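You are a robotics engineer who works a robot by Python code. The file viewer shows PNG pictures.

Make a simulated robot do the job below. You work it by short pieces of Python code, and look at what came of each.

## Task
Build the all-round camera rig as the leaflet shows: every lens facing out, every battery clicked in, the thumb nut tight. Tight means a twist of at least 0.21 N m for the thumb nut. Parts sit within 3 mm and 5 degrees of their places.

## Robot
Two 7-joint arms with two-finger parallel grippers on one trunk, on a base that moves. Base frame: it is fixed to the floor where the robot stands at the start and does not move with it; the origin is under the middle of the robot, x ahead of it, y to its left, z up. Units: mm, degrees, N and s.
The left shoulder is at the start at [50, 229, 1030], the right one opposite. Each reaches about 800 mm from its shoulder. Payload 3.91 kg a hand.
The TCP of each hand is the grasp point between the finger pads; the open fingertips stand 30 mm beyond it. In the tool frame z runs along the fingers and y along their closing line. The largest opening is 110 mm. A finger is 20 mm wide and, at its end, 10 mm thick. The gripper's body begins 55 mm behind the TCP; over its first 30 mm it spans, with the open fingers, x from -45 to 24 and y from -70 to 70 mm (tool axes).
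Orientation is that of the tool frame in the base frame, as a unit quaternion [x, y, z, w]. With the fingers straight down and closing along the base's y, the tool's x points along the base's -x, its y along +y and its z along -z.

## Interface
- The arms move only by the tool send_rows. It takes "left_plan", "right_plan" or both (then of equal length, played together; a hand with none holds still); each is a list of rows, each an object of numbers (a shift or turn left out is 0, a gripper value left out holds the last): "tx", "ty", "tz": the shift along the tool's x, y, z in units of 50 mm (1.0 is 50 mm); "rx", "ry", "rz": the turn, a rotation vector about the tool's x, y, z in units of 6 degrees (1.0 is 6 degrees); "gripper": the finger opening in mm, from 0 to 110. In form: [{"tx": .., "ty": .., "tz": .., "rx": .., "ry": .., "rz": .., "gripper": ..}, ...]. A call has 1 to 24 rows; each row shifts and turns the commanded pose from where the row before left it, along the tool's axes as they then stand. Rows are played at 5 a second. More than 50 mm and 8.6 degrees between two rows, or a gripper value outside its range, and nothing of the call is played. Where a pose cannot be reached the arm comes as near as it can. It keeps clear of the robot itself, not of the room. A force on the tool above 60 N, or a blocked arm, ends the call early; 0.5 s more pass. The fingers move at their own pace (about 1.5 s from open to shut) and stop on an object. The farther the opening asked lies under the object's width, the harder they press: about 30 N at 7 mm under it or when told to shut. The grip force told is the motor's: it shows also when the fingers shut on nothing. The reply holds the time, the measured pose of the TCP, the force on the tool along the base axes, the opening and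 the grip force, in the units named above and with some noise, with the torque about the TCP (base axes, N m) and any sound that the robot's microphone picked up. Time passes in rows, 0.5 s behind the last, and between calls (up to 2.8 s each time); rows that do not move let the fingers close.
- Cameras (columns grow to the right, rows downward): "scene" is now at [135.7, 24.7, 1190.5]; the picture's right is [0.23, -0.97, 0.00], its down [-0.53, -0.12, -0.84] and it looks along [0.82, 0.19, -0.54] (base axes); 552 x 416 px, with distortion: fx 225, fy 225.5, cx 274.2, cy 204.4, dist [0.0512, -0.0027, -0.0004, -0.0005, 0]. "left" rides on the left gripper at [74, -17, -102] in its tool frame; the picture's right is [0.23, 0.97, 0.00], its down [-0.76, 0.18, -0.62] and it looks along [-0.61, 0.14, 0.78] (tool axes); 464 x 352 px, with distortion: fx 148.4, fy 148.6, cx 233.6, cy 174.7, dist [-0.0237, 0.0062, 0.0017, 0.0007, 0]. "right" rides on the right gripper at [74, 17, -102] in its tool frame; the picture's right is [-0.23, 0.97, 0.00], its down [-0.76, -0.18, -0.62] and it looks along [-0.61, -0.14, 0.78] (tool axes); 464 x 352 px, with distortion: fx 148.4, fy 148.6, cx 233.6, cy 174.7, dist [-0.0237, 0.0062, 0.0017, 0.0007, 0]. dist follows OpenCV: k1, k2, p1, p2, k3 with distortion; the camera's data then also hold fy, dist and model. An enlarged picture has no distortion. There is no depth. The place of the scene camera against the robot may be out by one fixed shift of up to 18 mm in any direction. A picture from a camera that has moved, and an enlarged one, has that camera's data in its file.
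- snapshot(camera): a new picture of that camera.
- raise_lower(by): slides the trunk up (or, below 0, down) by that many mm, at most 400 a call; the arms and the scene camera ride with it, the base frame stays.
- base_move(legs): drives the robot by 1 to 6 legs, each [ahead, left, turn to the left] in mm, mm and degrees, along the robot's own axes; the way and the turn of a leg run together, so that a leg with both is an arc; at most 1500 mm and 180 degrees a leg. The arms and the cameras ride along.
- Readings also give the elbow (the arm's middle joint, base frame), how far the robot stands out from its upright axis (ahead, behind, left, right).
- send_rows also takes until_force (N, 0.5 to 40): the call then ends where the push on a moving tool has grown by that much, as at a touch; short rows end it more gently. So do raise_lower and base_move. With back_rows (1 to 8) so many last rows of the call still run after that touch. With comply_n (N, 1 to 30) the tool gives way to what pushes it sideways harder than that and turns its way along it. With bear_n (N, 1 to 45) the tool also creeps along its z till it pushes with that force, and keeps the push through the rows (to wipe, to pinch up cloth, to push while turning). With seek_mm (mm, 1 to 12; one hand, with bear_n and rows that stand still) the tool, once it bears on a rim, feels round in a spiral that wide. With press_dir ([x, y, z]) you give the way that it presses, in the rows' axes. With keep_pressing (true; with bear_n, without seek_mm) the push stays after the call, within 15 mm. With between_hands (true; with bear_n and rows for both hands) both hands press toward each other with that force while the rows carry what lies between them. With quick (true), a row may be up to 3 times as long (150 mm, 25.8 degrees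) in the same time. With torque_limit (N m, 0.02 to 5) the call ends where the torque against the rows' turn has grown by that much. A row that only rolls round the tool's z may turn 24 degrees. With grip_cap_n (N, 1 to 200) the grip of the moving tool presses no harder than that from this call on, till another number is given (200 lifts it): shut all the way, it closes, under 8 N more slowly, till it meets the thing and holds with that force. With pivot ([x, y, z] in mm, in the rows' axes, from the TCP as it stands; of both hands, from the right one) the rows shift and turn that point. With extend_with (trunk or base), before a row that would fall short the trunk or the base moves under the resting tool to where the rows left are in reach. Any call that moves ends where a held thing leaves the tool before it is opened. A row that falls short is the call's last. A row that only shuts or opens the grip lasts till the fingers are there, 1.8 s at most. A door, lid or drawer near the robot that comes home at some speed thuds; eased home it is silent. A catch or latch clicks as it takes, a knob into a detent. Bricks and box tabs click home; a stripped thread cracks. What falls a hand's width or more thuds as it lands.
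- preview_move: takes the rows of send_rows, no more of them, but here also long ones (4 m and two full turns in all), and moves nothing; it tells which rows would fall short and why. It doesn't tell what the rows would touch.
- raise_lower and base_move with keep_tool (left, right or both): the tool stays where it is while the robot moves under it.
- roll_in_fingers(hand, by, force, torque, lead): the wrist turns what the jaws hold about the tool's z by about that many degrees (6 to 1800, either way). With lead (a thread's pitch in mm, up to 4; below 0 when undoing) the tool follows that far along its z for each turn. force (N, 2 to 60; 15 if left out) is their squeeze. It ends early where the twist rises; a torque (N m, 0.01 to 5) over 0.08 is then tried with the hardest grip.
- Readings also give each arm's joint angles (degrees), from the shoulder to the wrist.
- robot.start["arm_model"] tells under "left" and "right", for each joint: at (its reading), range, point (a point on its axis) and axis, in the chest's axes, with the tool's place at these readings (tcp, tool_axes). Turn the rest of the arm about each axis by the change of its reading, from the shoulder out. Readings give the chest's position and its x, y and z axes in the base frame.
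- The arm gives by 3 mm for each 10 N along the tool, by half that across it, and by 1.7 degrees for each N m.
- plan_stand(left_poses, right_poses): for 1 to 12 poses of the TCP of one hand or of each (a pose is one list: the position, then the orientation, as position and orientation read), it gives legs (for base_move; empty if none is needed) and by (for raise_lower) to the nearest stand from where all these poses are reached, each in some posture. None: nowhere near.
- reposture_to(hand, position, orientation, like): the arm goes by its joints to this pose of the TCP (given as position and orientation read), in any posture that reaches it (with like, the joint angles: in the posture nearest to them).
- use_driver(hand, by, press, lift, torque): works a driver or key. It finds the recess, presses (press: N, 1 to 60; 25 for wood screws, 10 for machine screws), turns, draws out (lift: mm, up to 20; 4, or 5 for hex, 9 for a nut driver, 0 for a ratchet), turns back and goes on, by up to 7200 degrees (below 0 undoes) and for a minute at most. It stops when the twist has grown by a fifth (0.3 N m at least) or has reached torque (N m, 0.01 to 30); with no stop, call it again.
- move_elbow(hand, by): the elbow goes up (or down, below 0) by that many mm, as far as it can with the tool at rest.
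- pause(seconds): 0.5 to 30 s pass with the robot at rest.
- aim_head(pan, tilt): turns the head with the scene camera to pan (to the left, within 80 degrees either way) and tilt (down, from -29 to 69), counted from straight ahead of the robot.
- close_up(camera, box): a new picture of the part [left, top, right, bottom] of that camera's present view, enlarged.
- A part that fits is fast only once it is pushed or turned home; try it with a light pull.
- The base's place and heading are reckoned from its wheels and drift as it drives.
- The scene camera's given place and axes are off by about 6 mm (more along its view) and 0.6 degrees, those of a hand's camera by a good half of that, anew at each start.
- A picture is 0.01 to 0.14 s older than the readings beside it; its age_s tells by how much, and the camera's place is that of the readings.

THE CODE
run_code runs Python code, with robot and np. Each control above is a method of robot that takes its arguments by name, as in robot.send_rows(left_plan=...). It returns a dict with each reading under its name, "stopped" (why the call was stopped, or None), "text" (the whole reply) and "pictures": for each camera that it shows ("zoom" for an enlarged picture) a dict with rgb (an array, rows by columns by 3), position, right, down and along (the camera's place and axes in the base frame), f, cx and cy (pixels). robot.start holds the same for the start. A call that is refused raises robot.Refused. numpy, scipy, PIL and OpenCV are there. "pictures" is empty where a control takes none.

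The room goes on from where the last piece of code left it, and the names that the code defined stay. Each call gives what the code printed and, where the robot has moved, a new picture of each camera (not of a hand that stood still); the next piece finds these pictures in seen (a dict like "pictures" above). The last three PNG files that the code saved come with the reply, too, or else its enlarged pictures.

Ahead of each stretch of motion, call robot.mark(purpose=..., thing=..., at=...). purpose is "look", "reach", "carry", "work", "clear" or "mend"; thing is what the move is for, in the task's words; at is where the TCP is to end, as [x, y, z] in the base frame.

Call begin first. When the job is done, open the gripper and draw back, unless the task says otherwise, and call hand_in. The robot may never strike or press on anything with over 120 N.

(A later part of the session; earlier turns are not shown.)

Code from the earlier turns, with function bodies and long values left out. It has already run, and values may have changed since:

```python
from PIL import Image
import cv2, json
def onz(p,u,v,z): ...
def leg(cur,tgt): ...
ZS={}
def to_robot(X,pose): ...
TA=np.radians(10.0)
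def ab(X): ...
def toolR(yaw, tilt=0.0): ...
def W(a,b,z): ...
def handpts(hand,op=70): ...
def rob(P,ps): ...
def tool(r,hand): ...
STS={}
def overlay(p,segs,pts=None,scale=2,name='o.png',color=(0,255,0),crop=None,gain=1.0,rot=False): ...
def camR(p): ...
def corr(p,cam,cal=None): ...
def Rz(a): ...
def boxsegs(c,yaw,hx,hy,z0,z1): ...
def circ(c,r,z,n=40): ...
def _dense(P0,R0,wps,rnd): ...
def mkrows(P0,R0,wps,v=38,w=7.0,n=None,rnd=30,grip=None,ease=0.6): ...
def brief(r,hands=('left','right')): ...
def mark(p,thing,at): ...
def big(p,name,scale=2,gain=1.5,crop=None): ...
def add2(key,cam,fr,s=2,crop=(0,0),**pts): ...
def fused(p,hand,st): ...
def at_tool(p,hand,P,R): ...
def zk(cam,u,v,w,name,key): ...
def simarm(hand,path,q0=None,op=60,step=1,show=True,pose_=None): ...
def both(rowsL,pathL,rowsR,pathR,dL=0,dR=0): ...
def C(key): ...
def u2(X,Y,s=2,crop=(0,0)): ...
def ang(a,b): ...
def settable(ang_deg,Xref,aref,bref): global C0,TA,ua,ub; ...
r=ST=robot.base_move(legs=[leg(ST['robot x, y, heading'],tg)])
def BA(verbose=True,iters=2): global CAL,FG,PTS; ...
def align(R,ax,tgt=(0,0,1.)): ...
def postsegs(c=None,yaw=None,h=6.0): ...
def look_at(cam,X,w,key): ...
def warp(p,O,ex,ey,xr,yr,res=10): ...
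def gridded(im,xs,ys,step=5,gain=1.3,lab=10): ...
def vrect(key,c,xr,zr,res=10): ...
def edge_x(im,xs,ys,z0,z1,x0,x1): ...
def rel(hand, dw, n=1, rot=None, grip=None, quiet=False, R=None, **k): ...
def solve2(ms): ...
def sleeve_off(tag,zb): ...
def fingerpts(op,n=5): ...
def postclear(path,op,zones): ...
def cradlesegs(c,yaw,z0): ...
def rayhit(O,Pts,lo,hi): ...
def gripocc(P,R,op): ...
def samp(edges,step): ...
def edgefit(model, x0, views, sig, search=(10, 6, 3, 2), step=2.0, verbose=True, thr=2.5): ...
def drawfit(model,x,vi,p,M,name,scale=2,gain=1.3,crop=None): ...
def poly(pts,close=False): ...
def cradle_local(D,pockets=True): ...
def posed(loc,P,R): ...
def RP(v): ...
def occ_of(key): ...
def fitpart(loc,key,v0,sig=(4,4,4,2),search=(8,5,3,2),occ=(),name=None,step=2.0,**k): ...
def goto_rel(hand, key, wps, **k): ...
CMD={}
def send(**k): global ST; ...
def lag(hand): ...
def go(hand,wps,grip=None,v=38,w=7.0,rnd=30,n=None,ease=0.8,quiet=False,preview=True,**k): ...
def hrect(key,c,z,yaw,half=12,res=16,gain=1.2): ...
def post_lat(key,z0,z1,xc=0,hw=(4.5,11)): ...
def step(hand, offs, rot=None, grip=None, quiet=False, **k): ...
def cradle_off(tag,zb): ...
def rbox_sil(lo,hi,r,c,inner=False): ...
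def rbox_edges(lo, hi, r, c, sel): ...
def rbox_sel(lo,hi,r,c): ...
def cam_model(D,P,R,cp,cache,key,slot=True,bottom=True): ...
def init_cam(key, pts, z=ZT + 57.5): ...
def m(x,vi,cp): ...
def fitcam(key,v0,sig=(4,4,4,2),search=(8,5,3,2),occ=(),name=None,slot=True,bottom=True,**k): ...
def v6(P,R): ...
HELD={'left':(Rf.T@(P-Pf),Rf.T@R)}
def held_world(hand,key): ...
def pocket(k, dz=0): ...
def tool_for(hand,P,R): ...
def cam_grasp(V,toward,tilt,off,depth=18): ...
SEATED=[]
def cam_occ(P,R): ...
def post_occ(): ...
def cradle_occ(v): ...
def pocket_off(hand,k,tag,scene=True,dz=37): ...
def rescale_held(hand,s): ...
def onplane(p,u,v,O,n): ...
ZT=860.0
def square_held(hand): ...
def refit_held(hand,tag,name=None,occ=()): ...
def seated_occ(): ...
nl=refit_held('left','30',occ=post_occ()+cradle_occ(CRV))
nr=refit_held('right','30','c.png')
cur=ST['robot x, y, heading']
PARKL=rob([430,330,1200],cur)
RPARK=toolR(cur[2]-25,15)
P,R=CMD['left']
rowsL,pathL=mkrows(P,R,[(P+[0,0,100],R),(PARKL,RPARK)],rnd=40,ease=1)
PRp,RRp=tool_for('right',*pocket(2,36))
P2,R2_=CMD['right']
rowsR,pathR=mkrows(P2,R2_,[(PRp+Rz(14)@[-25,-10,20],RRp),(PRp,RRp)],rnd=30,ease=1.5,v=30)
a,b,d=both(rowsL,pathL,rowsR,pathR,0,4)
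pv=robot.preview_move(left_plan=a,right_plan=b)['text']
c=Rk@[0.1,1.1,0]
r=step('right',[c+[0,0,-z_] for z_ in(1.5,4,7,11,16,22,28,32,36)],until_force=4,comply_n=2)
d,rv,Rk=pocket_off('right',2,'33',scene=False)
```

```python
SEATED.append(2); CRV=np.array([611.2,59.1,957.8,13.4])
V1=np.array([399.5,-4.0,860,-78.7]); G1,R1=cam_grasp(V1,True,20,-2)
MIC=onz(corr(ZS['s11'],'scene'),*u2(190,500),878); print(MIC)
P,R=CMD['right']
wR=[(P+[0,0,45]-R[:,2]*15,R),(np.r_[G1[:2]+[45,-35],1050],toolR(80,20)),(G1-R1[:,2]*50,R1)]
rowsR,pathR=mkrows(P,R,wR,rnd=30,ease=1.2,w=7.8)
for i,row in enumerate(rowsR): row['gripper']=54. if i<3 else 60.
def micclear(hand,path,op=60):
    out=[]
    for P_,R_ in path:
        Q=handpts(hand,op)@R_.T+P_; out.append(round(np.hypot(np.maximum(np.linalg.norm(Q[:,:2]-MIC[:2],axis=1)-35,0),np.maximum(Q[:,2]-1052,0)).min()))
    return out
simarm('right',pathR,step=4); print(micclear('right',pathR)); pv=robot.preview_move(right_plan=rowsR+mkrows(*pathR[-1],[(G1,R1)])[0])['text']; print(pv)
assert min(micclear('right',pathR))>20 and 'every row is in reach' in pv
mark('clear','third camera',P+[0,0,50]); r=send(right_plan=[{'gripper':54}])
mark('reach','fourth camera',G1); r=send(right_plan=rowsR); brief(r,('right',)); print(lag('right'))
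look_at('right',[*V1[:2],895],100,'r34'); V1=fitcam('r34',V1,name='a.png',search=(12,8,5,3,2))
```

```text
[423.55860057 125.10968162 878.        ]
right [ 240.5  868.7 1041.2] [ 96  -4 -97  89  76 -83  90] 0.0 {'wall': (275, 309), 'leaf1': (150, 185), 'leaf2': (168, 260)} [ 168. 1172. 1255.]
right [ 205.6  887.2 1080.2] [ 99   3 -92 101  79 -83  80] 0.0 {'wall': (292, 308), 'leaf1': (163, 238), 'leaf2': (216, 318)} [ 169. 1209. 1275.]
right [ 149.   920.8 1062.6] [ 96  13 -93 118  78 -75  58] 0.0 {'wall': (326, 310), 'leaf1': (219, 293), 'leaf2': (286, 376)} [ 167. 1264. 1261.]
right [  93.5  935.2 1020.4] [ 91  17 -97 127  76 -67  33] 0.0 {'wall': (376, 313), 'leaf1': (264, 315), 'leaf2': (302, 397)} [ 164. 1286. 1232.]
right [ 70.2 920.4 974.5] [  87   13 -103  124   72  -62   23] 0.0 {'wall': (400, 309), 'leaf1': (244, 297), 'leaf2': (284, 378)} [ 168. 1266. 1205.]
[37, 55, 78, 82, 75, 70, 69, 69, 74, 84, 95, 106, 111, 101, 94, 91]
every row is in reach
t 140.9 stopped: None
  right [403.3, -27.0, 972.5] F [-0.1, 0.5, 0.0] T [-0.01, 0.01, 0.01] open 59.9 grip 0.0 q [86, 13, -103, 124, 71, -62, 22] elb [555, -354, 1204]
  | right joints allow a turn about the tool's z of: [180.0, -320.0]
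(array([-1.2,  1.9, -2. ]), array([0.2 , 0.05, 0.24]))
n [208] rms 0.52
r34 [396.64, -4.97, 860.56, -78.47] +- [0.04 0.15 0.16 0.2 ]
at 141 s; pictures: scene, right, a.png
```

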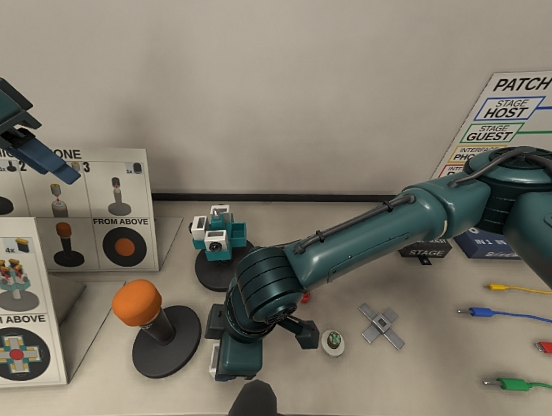

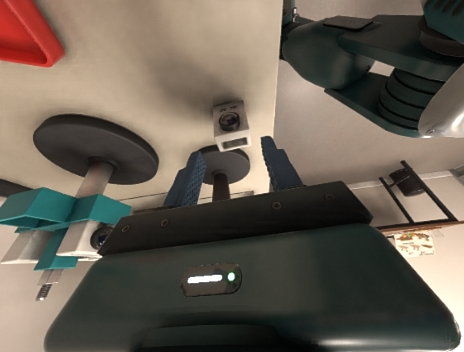

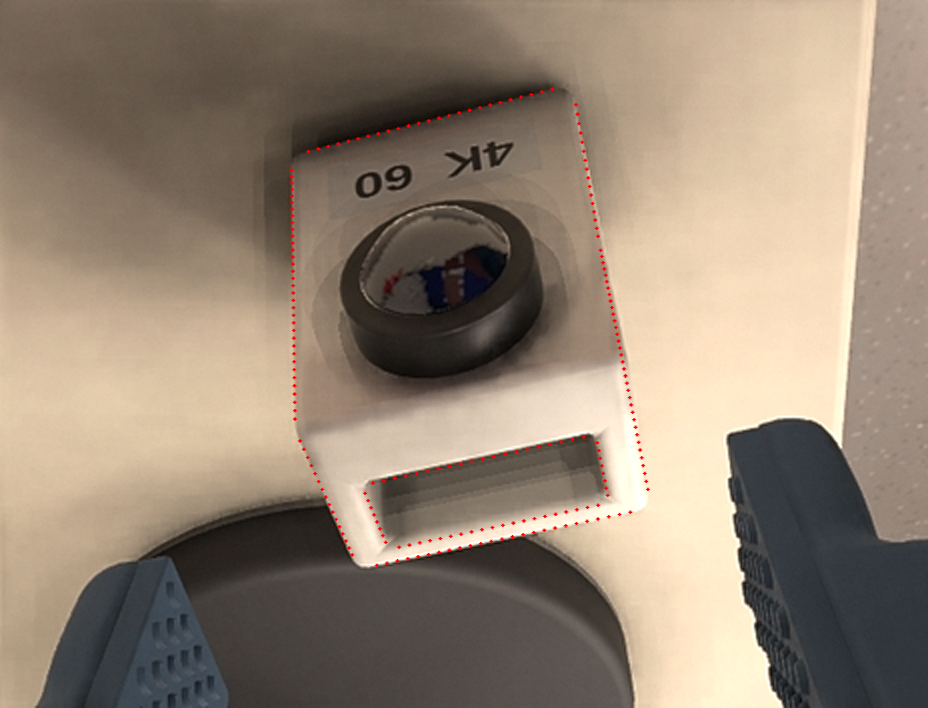

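```python
G1,R1=cam_grasp(V1,True,20,-2)
mark('reach','fourth camera',G1)
go('right',[(G1,R1)],v=14,ease=1,grip=56)
r=send(right_plan=[{'gripper':0}]); brief(r,('right',))
look_at('right',[*V1[:2],895],110,'r35'); V1=fitcam('r35',V1,slot=False)
Pf,Rf=ZS['r35']['tool']; P,R=RP(V1); HELD['right']=(Rf.T@(P-Pf),Rf.T@R); square_held('right'); print(HELD['right'][0])
PRp,RRp=tool_for('right',*pocket(3,36)); P,R=CMD['right']
wR=[(P+[10,-10,110],R),(PRp+Rz(103.4)@[-30,10,15],RRp),(PRp,RRp)]
rowsR,pathR=mkrows(P,R,wR,rnd=50,ease=1.5,v=32); print(micclear('right',pathR),[(np.round(Rz(13.4).T@(p+R_@HELD['right'][0]-CRV[:3]))).tolist() for p,R_ in pathR])
```

```text
t 142.4 stopped: None
  right [397.9, -13.3, 927.6] F [0.2, -0.2, 1.1] T [-0.01, 0.0, 0.0] open 56.0 grip 0.1 q [80, 10, -108, 119, 64, -60, 23] elb [548, -337, 1172]
  | right joints allow a turn about the tool's z of: [190.0, -250.0]
  lag [-0.4 -0.2  0. ] [ 0.15 -0.03 -0.08]
t 143.5 stopped: None
  right [399.4, -12.7, 926.5] F [0.6, 0.9, -0.8] T [0.01, 0.06, 0.01] open 41.2 grip 29.8 q [80, 10, -108, 119, 64, -59, 23] elb [548, -337, 1172]
  | right joints allow a turn about the tool's z of: [190.0, -250.0]
n [118] rms 0.34
r35 [397.39, -5.98, 860.14, -78.39] +- [0.05 0.12 0.11 0.24]
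[16.30152916  0.30442509 64.38368635]
[75, 76, 79, 84, 89, 97, 100, 106, 117, 132, 150, 158, 152, 147] [[-223.0, -15.0, -89.0], [-222.0, -17.0, -74.0], [-221.0, -19.0, -51.0], [-217.0, -23.0, -21.0], [-203.0, -28.0, 5.0], [-177.0, -34.0, 20.0], [-148.0, -41.0, 26.0], [-119.0, -47.0, 31.0], [-89.0, -53.0, 37.0], [-60.0, -59.0, 42.0], [-30.0, -63.0, 46.0], [-8.0, -59.0, 46.0], [-2.0, -46.0, 39.0], [-0.0, -39.0, 36.0]]
at 144 s; pictures: scene, right, 307_zoom.png
```

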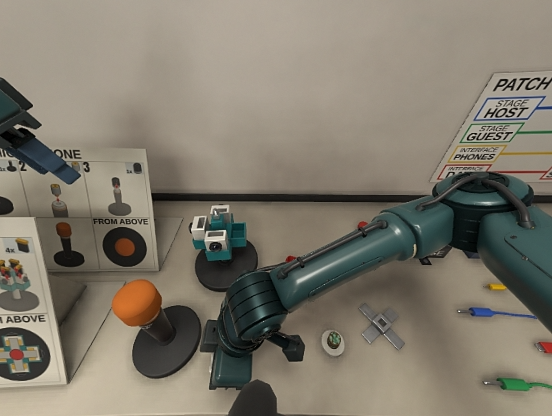

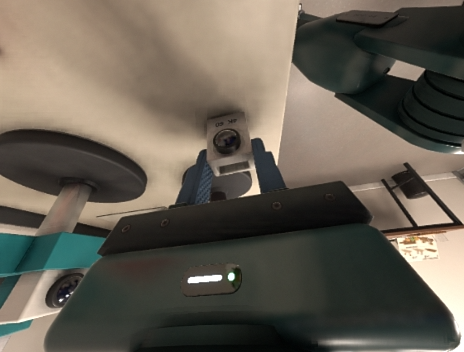

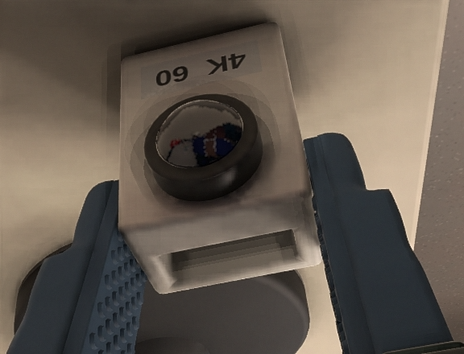

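```python
wR=[(P+[10,-20,125],R),(PRp+Rz(103.4)@[-32,10,24],RRp),(PRp,RRp)]
mark('carry','fourth camera into the cradle',tool_for('right',*pocket(3,4))[0])
r=go('right',wR,rnd=50,ease=1.5,v=32)
HELD['right']=refit_held('right','36',occ=())
d,rv,Rk=pocket_off('right',3,'36'); print('lag in pocket frame',Rk.T@lag('right')[0])
```

```text
t 146.9 stopped: None
  right [622.5, 12.6, 1057.3] F [0.5, 0.5, -0.7] T [0.02, 0.02, 0.01] open 41.2 grip 29.5 q [91, 11, -90, 79, 100, -73, -27] elb [555, -340, 1232]
  | right joints allow a turn about the tool's z of: [230.0, -140.0]
  lag [ 0.3 -1.5 -2.6] [-0.07  0.02 -0.11]
r36h [620.54, 18.8, 992.0, -76.72, -0.21, -0.09] +- [0.06 0.11 0.11 0.13 0.21 0.1 ]
held change [ 0.16 -0.06 -0.02] [ 0.08  0.18 -0.01]
r36 [ 6.1126e+02  5.8680e+01  9.5787e+02  1.3300e+01 -1.0000e-02 -4.8000e-01] +- [0.13 0.18 0.25 0.14 0.17 0.17]
hand view: radial,tangential,z [ 1.52  0.13 34.04] rot [-0.43 -0.11 -0.01]
s36 [610.07  62.35 958.28  13.59] +- [0.22 0.12 0.28 0.06]
s36 [619.69, 22.99, 991.56, -76.39, -0.07, 0.42] +- [0.44 0.2  0.53 0.14 0.11 0.15]
head view differs by (across its line) [-0.38 -0.45 -0.29] line [-0.18  0.63 -0.75] hand line [-0.63  0.1  -0.77]
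lag in pocket frame [ 1.523504   -0.07403948 -2.60258597]
at 147 s; pictures: scene, right, a.png, b.png
```

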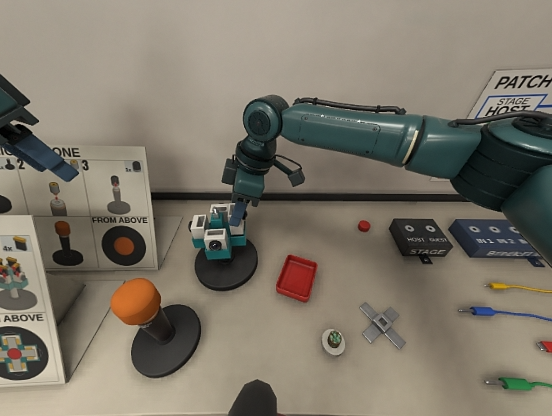

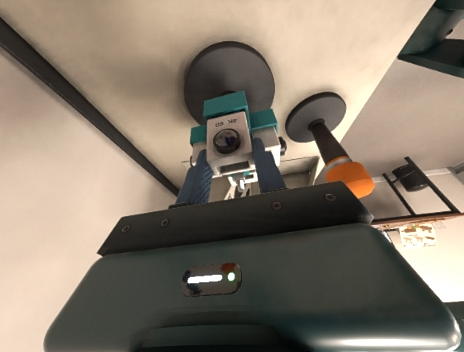

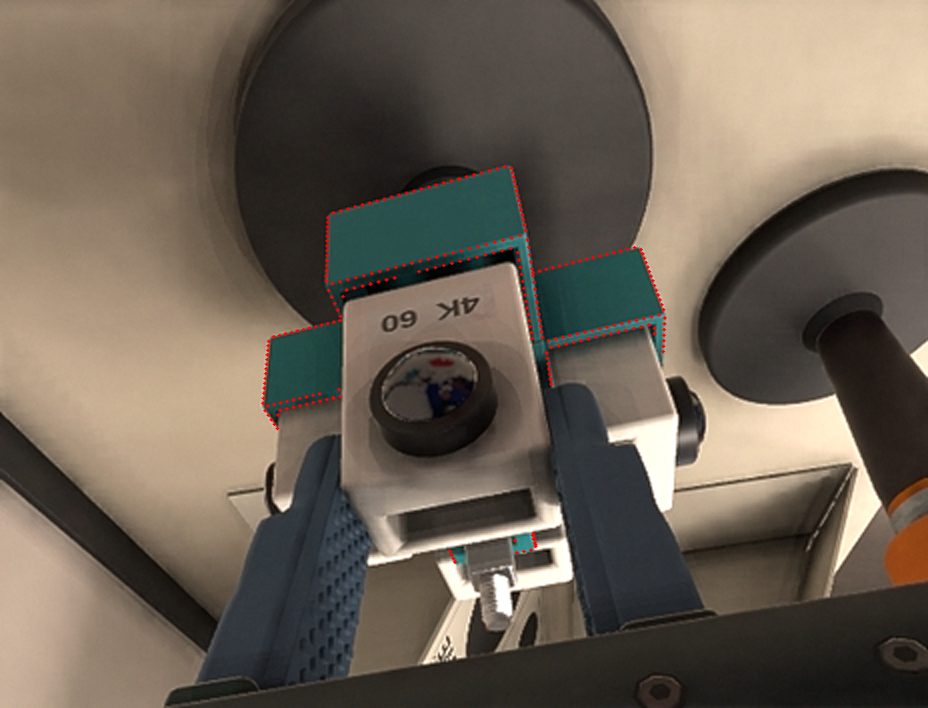

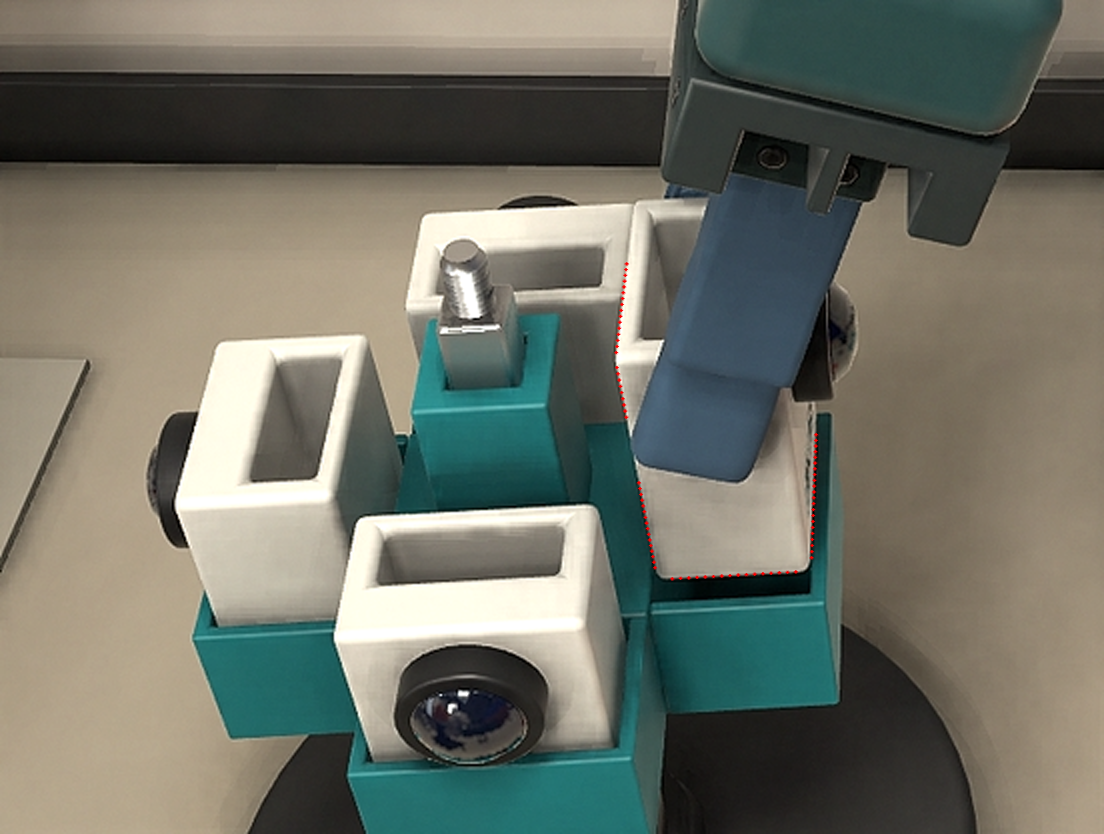

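```python
c=Rk@[-0.4,0,0]
r=step('right',[c+[0,0,-z_] for z_ in(2,5,8,12,17,23,29,33,37)],until_force=4,comply_n=2)
d,rv,Rk=pocket_off('right',3,'37',scene=False)
```

```text
t 149.2 stopped: stopped in row 9 (right hand): the force on the tool changed by as much as was asked; the commanded pose now lies on the row's line, as far along as the tool got
  right [622.7, 13.2, 1027.8] F [-0.6, -0.3, 0.0] T [0.03, 0.02, 0.0] open 41.2 grip 30.1 q [88, 11, -91, 79, 98, -70, -28] elb [554, -339, 1216]
  | right joints allow a turn about the tool's z of: [200.0, -140.0]
  | stopped in row 9 (right hand): the force on the tool changed by as much as was asked; the commanded pose now lies on the row's line, as far along as the tool got
  lag [0. 0. 0.] [0. 0. 0.]
r37 [ 6.1119e+02  5.8320e+01  9.5718e+02  1.3130e+01  1.5000e-01 -3.4000e-01] +- [0.11 0.16 0.18 0.12 0.19 0.13]
hand view: radial,tangential,z [0.72 0.32 4.88] rot [-0.25 -0.26  0.15]
at 149 s; pictures: scene, right, a.png
```

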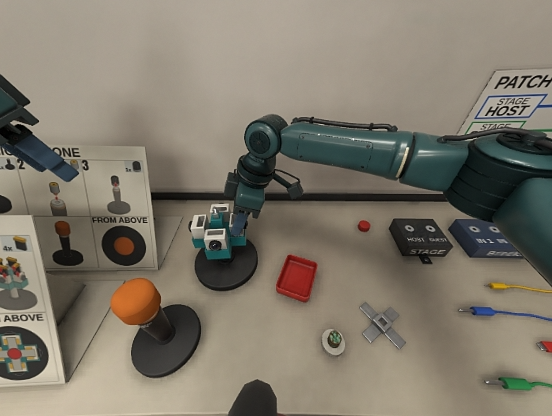

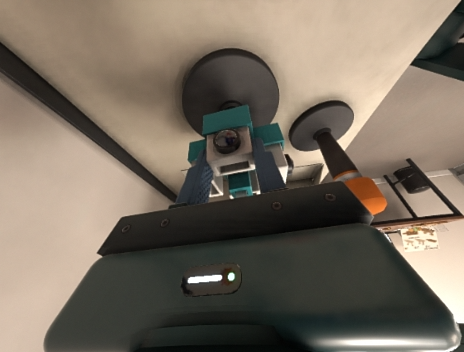

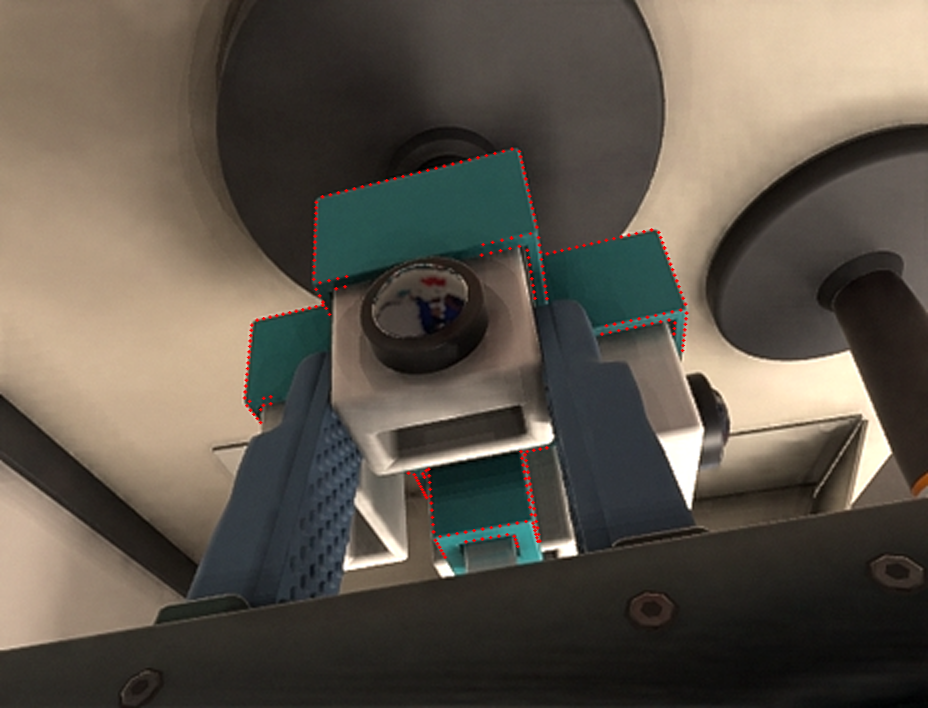

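```python
SEATED.append(3); CRV=np.array([611.2,58.6,957.6,13.2])
BD=dict(cx=7.3,cy=16.8,ch=8.5,r=1.2,bx=5.9,by=14.5,L=20.)
def bat_model(D,P,R,cp,cache,key,L=None,bottom=False):
    # origin: middle of the cap's top; x thin way, y long way
    L=D['L'] if L is None else L
    c=R.T@(cp-P); lo=[-D['cx'],-D['cy'],-D['ch']]; hi=[D['cx'],D['cy'],0]; lo2=[-D['bx'],-D['by'],-D['ch']-L]; hi2=[D['bx'],D['by'],-D['ch']+1]
    if key not in cache:
        E2=rbox_sil(lo2,hi2,.6,c)
        cache[key]=(rbox_sel(lo,hi,D['r'],c),[k for k in rbox_sel(lo2,hi2,.6,c) if k>=8 or (bottom and E2[k][0][2]<-D['ch']-5)])
    E=rbox_edges(lo,hi,D['r'],c,cache[key][0])+rbox_edges(lo2,hi2,.6,c,cache[key][1])
    return np.array(E)@R.T+P,[(P,R,np.array(lo)+.8,np.array(hi)-.8)]
BAT0=[np.r_[PTS['s1na'][:2]+Rz(9.6)[:2,:2]@[15.8,-7-46.1*i],PTS['s1na'][2]+28,-80.4] for i in range(4)]
for k in('l2c','l3c','r2c'): ZS[k].setdefault('cam','left' if k[0]=='l' else 'right')
views=[('l2c',0),('l3c',1),('r7',0),('r2c',0),('s3',0),('r8',0)]
ims=[]
for k,i in views:
    ims.append(overlay(C(k),list(bat_model(BD,*RP(BAT0[i]),C(k)['position'],{},0)[0]),scale=1,name=None)[-352:,:464])
Image.fromarray(np.vstack([np.hstack(ims[:3]),np.hstack(ims[3:])])).save('a.png'); print(BAT0)
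```

```text
Traceback (most recent call last):
  File "code107", line 18, in <module>
    ims.append(overlay(C(k),list(bat_model(BD,*RP(BAT0[i]),C(k)['position'],{},0)[0]),scale=1,name=None)[-352:,:464])
                       ~^^^
  File "code57", line 2, in C
    def C(key): return corr(ZS[key],ZS[key]['cam'])
                                    ~~~~~~~^^^^^^^
KeyError: 'cam'
at 149 s; pictures: none, as the robot has not moved
```

```python
for k,(cam,st) in STS.items(): ZS[k].setdefault('cam',cam)
ims=[]
for k,i in views:
    ims.append(overlay(C(k),list(bat_model(BD,*RP(BAT0[i]),C(k)['position'],{},0)[0]),scale=1,name=None)[-352:,:464])
Image.fromarray(np.vstack([np.hstack(ims[:3]),np.hstack(ims[3:])])).save('a.png'); print(BAT0)
```

```text
[array([489.14078069, 865.96272123, 909.61728919, -80.4       ]), array([496.82881992, 820.50830392, 909.61728919, -80.4       ]), array([504.51685914, 775.05388661, 909.61728919, -80.4       ]), array([512.20489836, 729.5994693 , 909.61728919, -80.4       ])]
at 149 s; pictures: a.png
```

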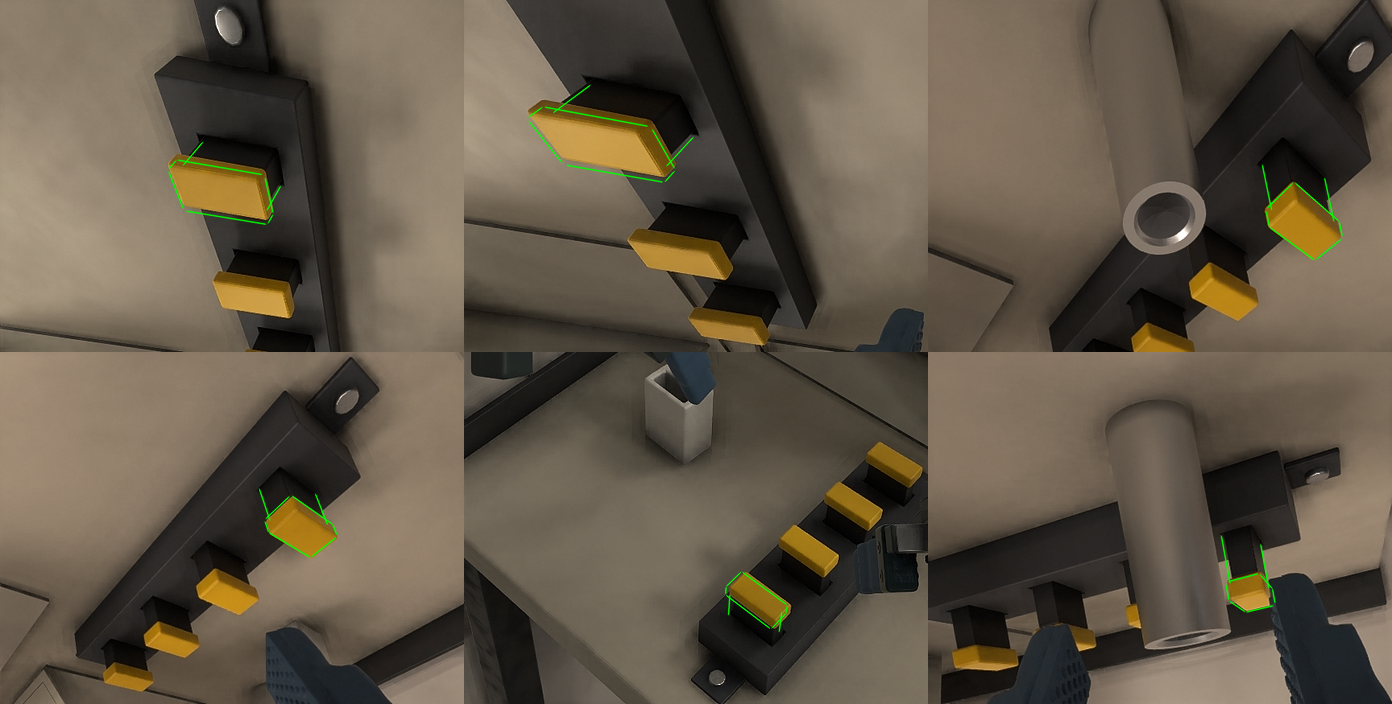

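```python
bn=['cx','cy','ch','r','bx','by']; cache={}
def m(x,vi,cp): return bat_model({**BD,**dict(zip(bn,x[:6])),'L':17.},*RP(x[6+4*vi:10+4*vi]),cp,cache,vi)
x0=np.r_[[BD[k] for k in bn],np.ravel([BAT0[i]+[0,1,0,0] for k,i in views])]
x,sd,M=edgefit(m,x0,[(C(k),occ_of(k)) for k,i in views],np.r_[[1,1,1,.4,1,1],[1.5,1.5,1.5,1]*6],search=(8,5,3,2,2),step=1.0,thr=1.5)
print(dict(zip(bn,x[:6].round(2))),sd[:6].round(2)); print(x[6:].reshape(-1,4).round(2))
ims=[drawfit(m,x,j,C(k),M,None,scale=2,gain=1.6)[-704:,:928] for j,(k,i) in enumerate(views)]
Image.fromarray(np.vstack([np.hstack([ims[0][200:560,260:700],ims[1][130:490,80:520],ims[2][250:610,488:928]]),np.hstack([ims[3][170:530,400:840],ims[4][344:704,380:820],ims[5][280:640,420:860]])])).save('a.png')
BD.update(dict(zip(bn,map(float,x[:6]))))
```

```text
n [127, 130, 129, 128, 127, 94] rms 0.23
{'cx': np.float64(7.36), 'cy': np.float64(16.72), 'ch': np.float64(8.76), 'r': np.float64(1.17), 'bx': np.float64(5.36), 'by': np.float64(14.61)} [0.06 0.07 0.14 0.18 0.09 0.14]
[[489.36 867.78 909.42 -80.6 ]
 [497.57 822.49 909.1  -80.76]
 [488.84 865.61 909.34 -80.62]
 [489.66 866.07 910.08 -80.57]
 [487.57 864.4  910.16 -80.6 ]
 [489.37 866.54 909.27 -80.61]]
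at 149 s; pictures: a.png
```

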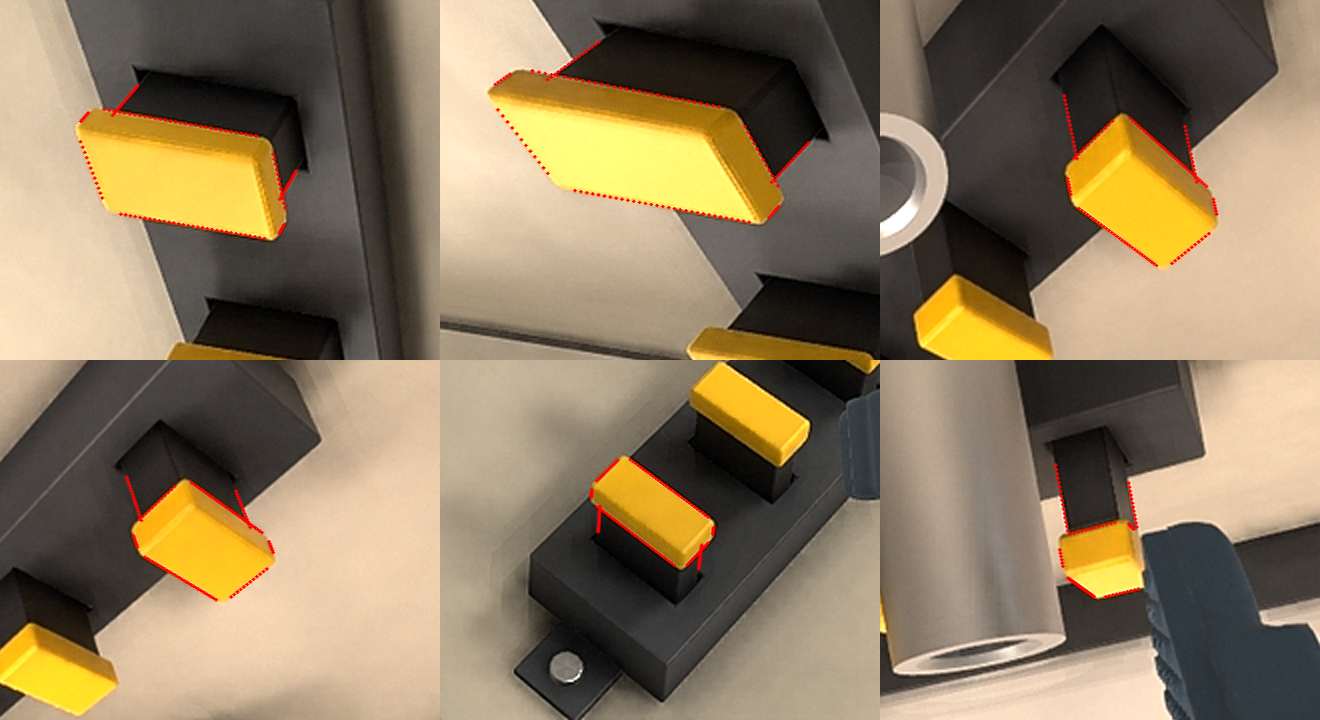

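```python
cur=ST['robot x, y, heading']
TL=rob([510,-10,1200],cur); RTL=toolR(cur[2]-42,0); TR=rob([345,-265,1200],cur); RTR=toolR(cur[2]-10,8)
P,R=CMD['right']
rowsR,pathR=mkrows(P,R,[(P+[0,0,55]-R[:,2]*15,R),(TR,RTR)],rnd=40,ease=1,w=7.8)
for i,row in enumerate(rowsR): row['gripper']=54. if i<3 else 48.
rowsL,pathL=mkrows(*CMD['left'],[(TL,RTL)],ease=1,grip=48)
simarm('right',pathR,step=5); simarm('left',pathL,step=4)
a,b,d=both(rowsL,pathL,rowsR,pathR,9,0); print(len(a),d); pv=robot.preview_move(left_plan=a,right_plan=b)['text']; print(pv)
```

```text
right [ 292.4  913.6 1040. ] [ 89  11 -90  79  98 -71 -27] 0.0 {'wall': (176, 190), 'leaf1': (247, 300), 'leaf2': (208, 275)} [ 170. 1251. 1221.]
right [ 264.5  986.9 1118.3] [ 99  25 -88  97 101 -76   1] 0.0 {'wall': (202, 234), 'leaf1': (298, 378), 'leaf2': (309, 376)} [ 149. 1325. 1272.]
right [ 215.7 1106.7 1155.4] [109  45 -89 117 103 -84  39] 0.0 {'wall': (260, 301), 'leaf1': (395, 476), 'leaf2': (421, 497)} [  84. 1419. 1301.]
right [ 166.8 1226.5 1192.6] [119  63 -90 125 108 -99  66] 0.0 {'wall': (339, 349), 'leaf1': (520, 576), 'leaf2': (535, 605)} [  -0. 1483. 1302.]
right [ 157.  1250.5 1200. ] [ 121   67  -90  125  109 -103   70] 0.0 {'wall': (339, 356), 'leaf1': (542, 577), 'leaf2': (563, 626)} [ -17. 1492. 1298.]
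left [ 243.   666.6 1200. ] [120  69 -95 108 103 -94  15] 0.0 {'wall': (244, 287), 'leaf1': (72, 185), 'leaf2': (141, 276)} [ -27.  474. 1287.]
left [ 272.7  791.2 1200. ] [117  46 -96 101 107 -92  23] 0.0 {'wall': (204, 240), 'leaf1': (150, 170), 'leaf2': (141, 267)} [  64.  546. 1327.]
left [ 305.1  927.1 1200. ] [114  19 -95  80 110 -94  22] 0.0 {'wall': (162, 190), 'leaf1': (253, 161), 'leaf2': (230, 282)} [ 134.  673. 1346.]
left [ 321.3  995.  1200. ] [113   4 -95  62 111 -98  16] 0.0 {'wall': (142, 166), 'leaf1': (315, 177), 'leaf2': (284, 281)} [ 148.  754. 1342.]
21 [204, 198, 201, 204, 211, 223, 236, 250, 266, 274, 271, 259, 248, 240, 233, 228, 216, 196, 170, 154, 147]
every row is in reach
at 149 s; pictures: scene
```

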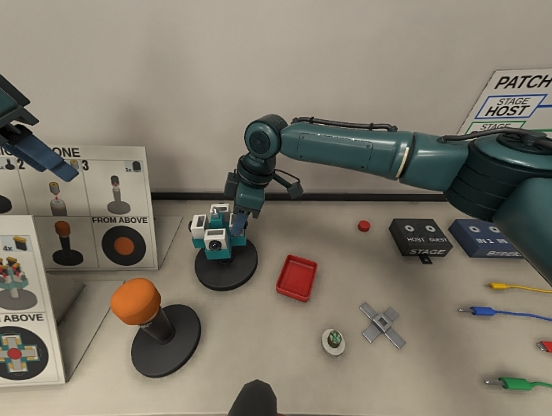

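```python
mark('clear','fourth camera',TR)
r=send(right_plan=[{'gripper':54}])
mark('reach','batteries',TL)
r=send(left_plan=a,right_plan=b); brief(r)
look_at('scene',CRV[:3]+[0,0,35],92,'s38'); big(ZS['s38'],'a.png',gain=1.2)
look_at('left',CRV[:3]+[0,0,45],78,'l38'); big(ZS['l38'],'b.png',gain=1.1)
```

```text
t 154.4 stopped: None
  left [664.4, -64.6, 1197.8] F [0.5, -0.2, -0.5] T [0.02, 0.01, -0.01] open 48.2 grip 0.0 q [112, 4, -95, 61, 112, -98, 16] elb [452, 145, 1341]
  right [540.1, -342.2, 1199.5] F [-0.3, 0.0, 0.3] T [0.03, -0.01, -0.01] open 47.9 grip 0.1 q [121, 67, -90, 125, 110, -104, 70] elb [407, -608, 1297]
  | left joints allow a turn about the tool's z of: [190.0, -160.0]
  | right joints allow a turn about the tool's z of: [100.0, -240.0]
at 154 s; pictures: scene, right, left, a.png, b.png
```

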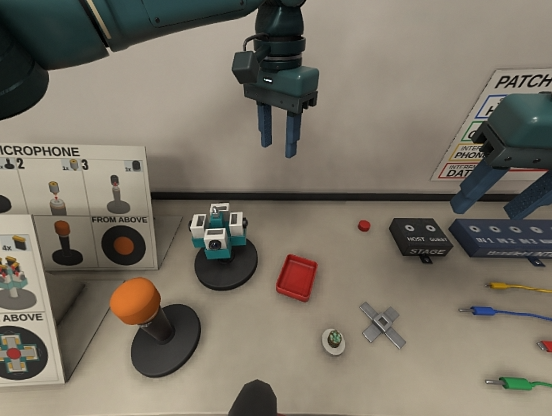

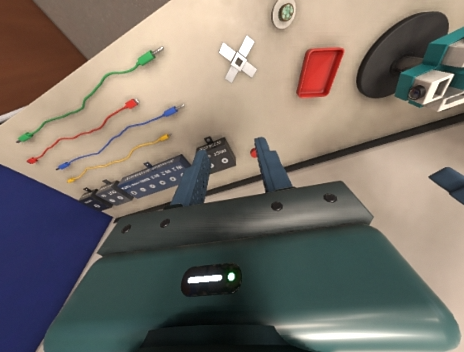

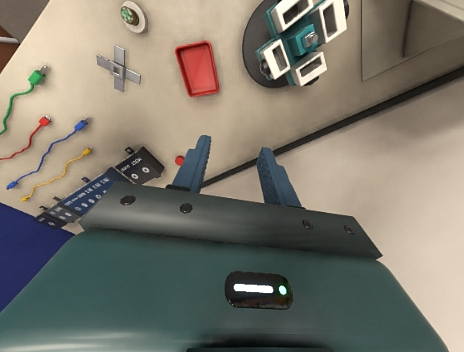

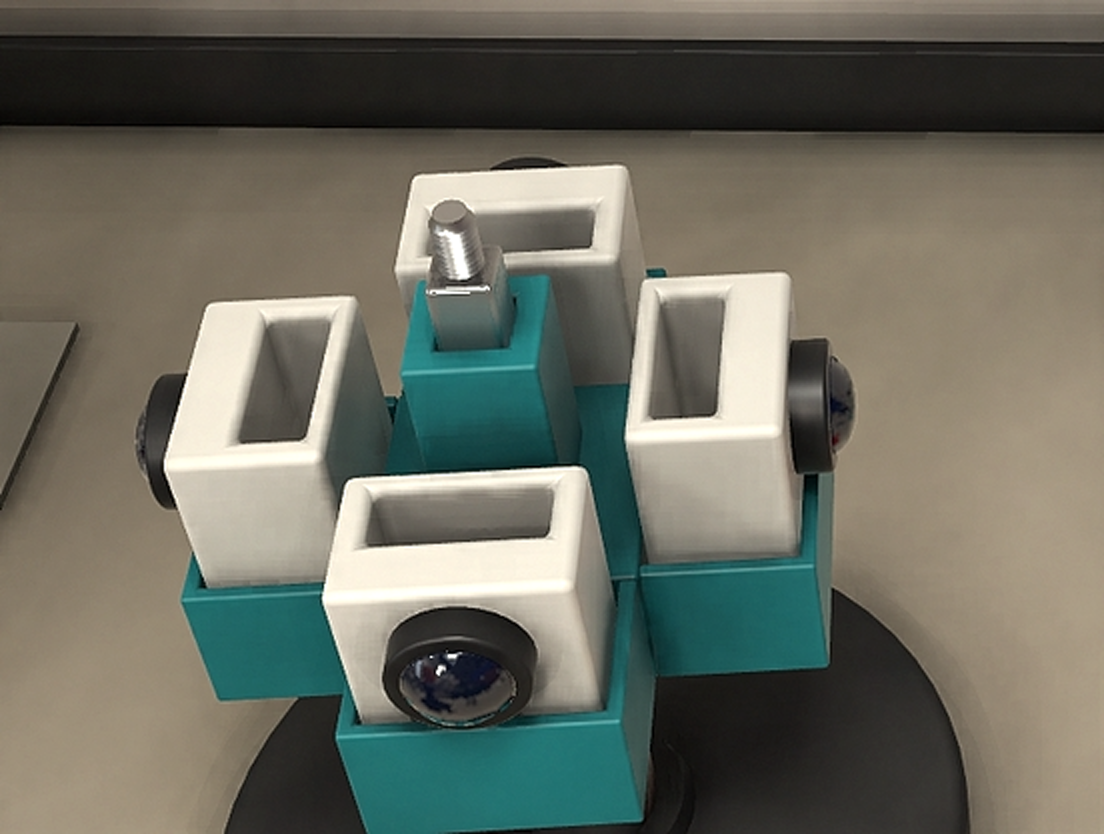

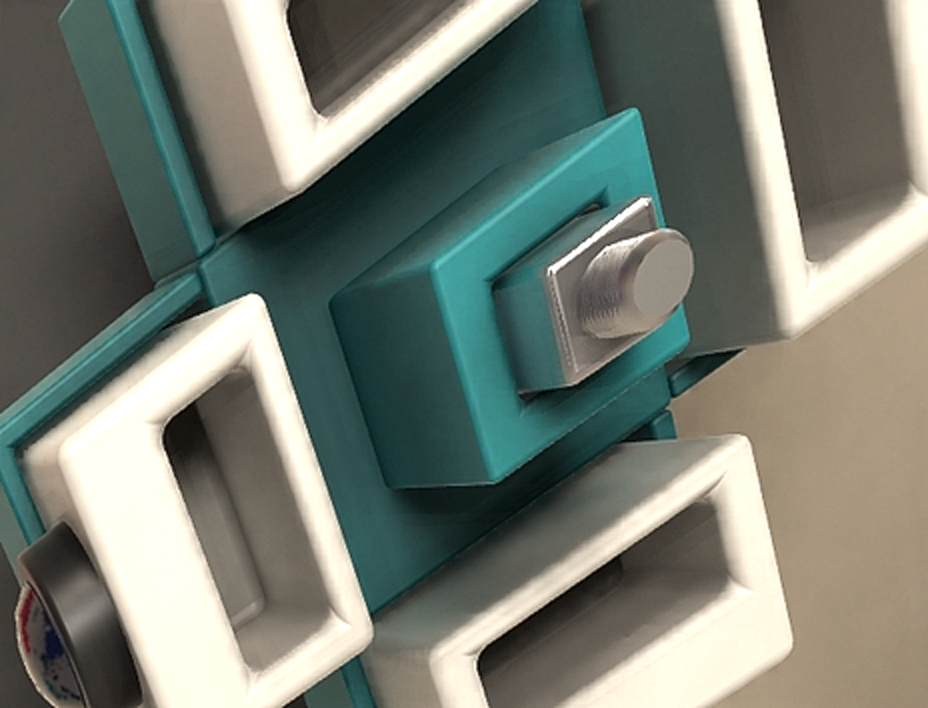

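```python
def drive(ws):
    global ST
    w=[ST['robot x, y, heading']]+ws; legs=[leg(w[i],w[i+1]) for i in range(len(ws))]; print(legs)
    old=ST; ST=robot.base_move(legs=legs)
    for h_ in CMD: CMD[h_]=tool(ST,h_)
    brief(ST); p=ST['robot x, y, heading']; print('at',p,ab(p[:2]),'phi',round(p[2]-np.degrees(TA)+90,1)); return ST
def stand(a,b,phi): P=W(a,b,0); return [P[0],P[1],np.degrees(TA)-90+phi]
mark('reach','batteries',W(200,160,1200))
r=drive([stand(-350,20,72),stand(-120,-240,45)])
```

```text
[[-310.4, 933.7, -18.2], [60.8, 345.0, -27.0]]
t 168.6 stopped: stopped in leg 2: the robot was blocked (the scanner: something stands in the base's way); the commanded pose is now the measured one
  left [401.8, 717.1, 1196.9] F [0.1, -0.7, -0.3] T [0.04, 0.03, 0.0] open 48.2 grip 0.0 q [112, 4, -95, 61, 111, -97, 16] elb [354, 1011, 1343]
  right [138.5, 562.7, 1199.1] F [0.0, 0.2, -0.6] T [-0.02, 0.02, 0.01] open 47.9 grip 0.1 q [121, 67, -90, 125, 110, -104, 70] elb [-124, 425, 1296]
  | stops so far: 1
  | stopped in leg 2: the robot was blocked (the scanner: something stands in the base's way); the commanded pose is now the measured one
at [-53.0, 953.8, -26.4] [-229.  -121.5    0. ] phi 54.7
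at 169 s; pictures: scene, right, left
```

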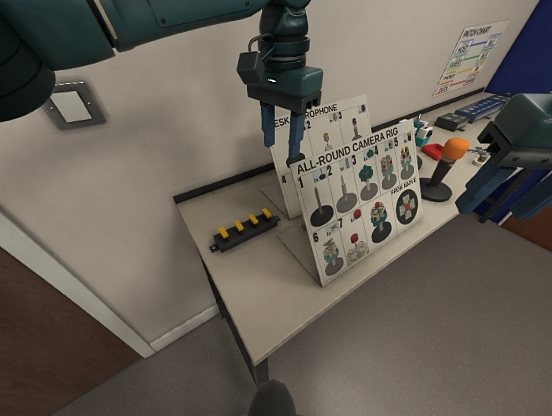

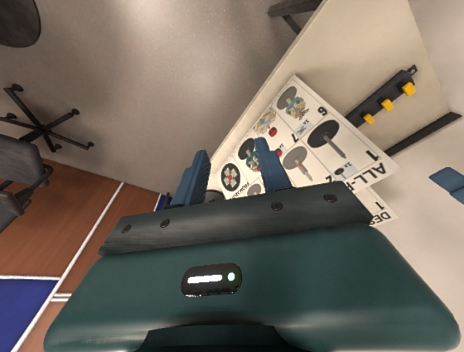

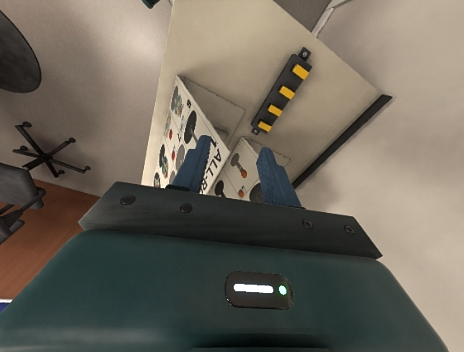

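```python
def fitbat(key,v0,sig=(4,4,4,2),search=(8,5,3,2),occ=(),name=None,L=17.,bottom=False,**k):
    cache={}; m=lambda x,vi,cp: bat_model(BD,*RP(x),cp,cache,vi,L,bottom)
    x,sd,M=edgefit(m,v0,[(C(key),occ_of(key)+list(occ))],sig,search=search,step=1.0,thr=1.5,**k)
    if name: drawfit(m,x,0,C(key),M,name,gain=1.5)
    print(key,np.round(x,2).tolist(),'+-',sd.round(2)); return x
def yellow_blobs(key):
    im=np.asarray(ZS[key]['rgb']).astype(float); mk=((im[...,0]>1.12*im[...,1])&(im[...,1]>2.2*im[...,2])&(im[...,0]>90)&(im[...,1]>0.55*im[...,0])).astype(np.uint8)
    n,lab,st,cen=cv2.connectedComponentsWithStats(mk); return [cen[i] for i in range(1,n) if st[i,4]>300]
zk('left',283,95,130,None,'l39'); big(ZS['l39'],'a.png')
B=np.array([onz(C('l39'),*c,905.5) for c in yellow_blobs('l39')]); print(B.round(1))
d_=B[-1]-B[0]; th=np.degrees(np.arctan2(d_[1],d_[0]))+90; print(th,np.linalg.norm(d_)/3)
AB_BAT=[(292.0,70.0+46.1*i) for i in range(4)]
settable(th+0.5,B[0],*AB_BAT[0]); p=ST['robot x, y, heading']; print('robot',ab(p[:2]),'phi',p[2]-np.degrees(TA)+90,'leg in robot frame',to_robot(W(46,30,0),p),'corner',to_robot(W(0,0,0),p))
print('corner seen',ab(onz(corr(seen['scene'],'scene'),254,365,ZT)))
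zk('scene',258,370,92,None,'s39'); big(ZS['s39'],'b.png'); print(ST['text'])
```

```text
[[493.3 838.9 905.5]
 [499.3 793.4 905.5]
 [505.  747.9 905.5]
 [510.9 702.5 905.5]]
7.348922401045215 45.81430147160799
robot [-233.5 -118.5    0. ] phi 55.75107759895479 leg in robot frame [314.60050064  34.57890879   0.        ] corner [259.69320384  33.48860726   0.        ]
corner seen [-3.0e-01 -3.8e+00  8.6e+02]
t: 168.6
left_position: [401.8, 717.1, 1196.9]
left_orientation: [0.558, 0.83, -0.001, 0.002]
left_wrist_force: [0.1, -0.7, -0.3]
left_ft_torque: [0.04, 0.03, 0.0]
left_opening: 48.2
left_finger_force: 0.0
left_joint angles: [112.5, 3.6, -95.2, 61.0, 111.4, -97.3, 16.1]
left_elbow: [354.2, 1010.9, 1342.8]
right_position: [138.5, 562.7, 1199.1]
right_orientation: [0.308, 0.949, -0.022, 0.066]
right_wrist_force: [0.0, 0.2, -0.6]
right_ft_torque: [-0.02, 0.02, 0.01]
right_opening: 47.9
right_finger_force: 0.1
right_joint angles: [121.1, 67.1, -89.6, 125.0, 109.5, -103.5, 69.9]
right_elbow: [-124.3, 424.8, 1295.5]
trunk travel left (down, up): [-444.0, 59.0]
robot x, y, heading: [-53.0, 953.8, -26.4]
stands out: [567.0, 295.0, 295.0, 568.0]
chest position: [-53.1, 955.3, 1223.1]
chest axes: [[0.8984, -0.4393, 0.0], [0.4393, 0.8984, 0.0], [0.0, 0.0, 1.0]]
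head pan, tilt: [0.0, 42.1]
stops so far: 1
stopped in leg 2: the robot was blocked (the scanner: something stands in the base's way); the commanded pose is now the measured one
at 169 s; pictures: a.png, b.png
```

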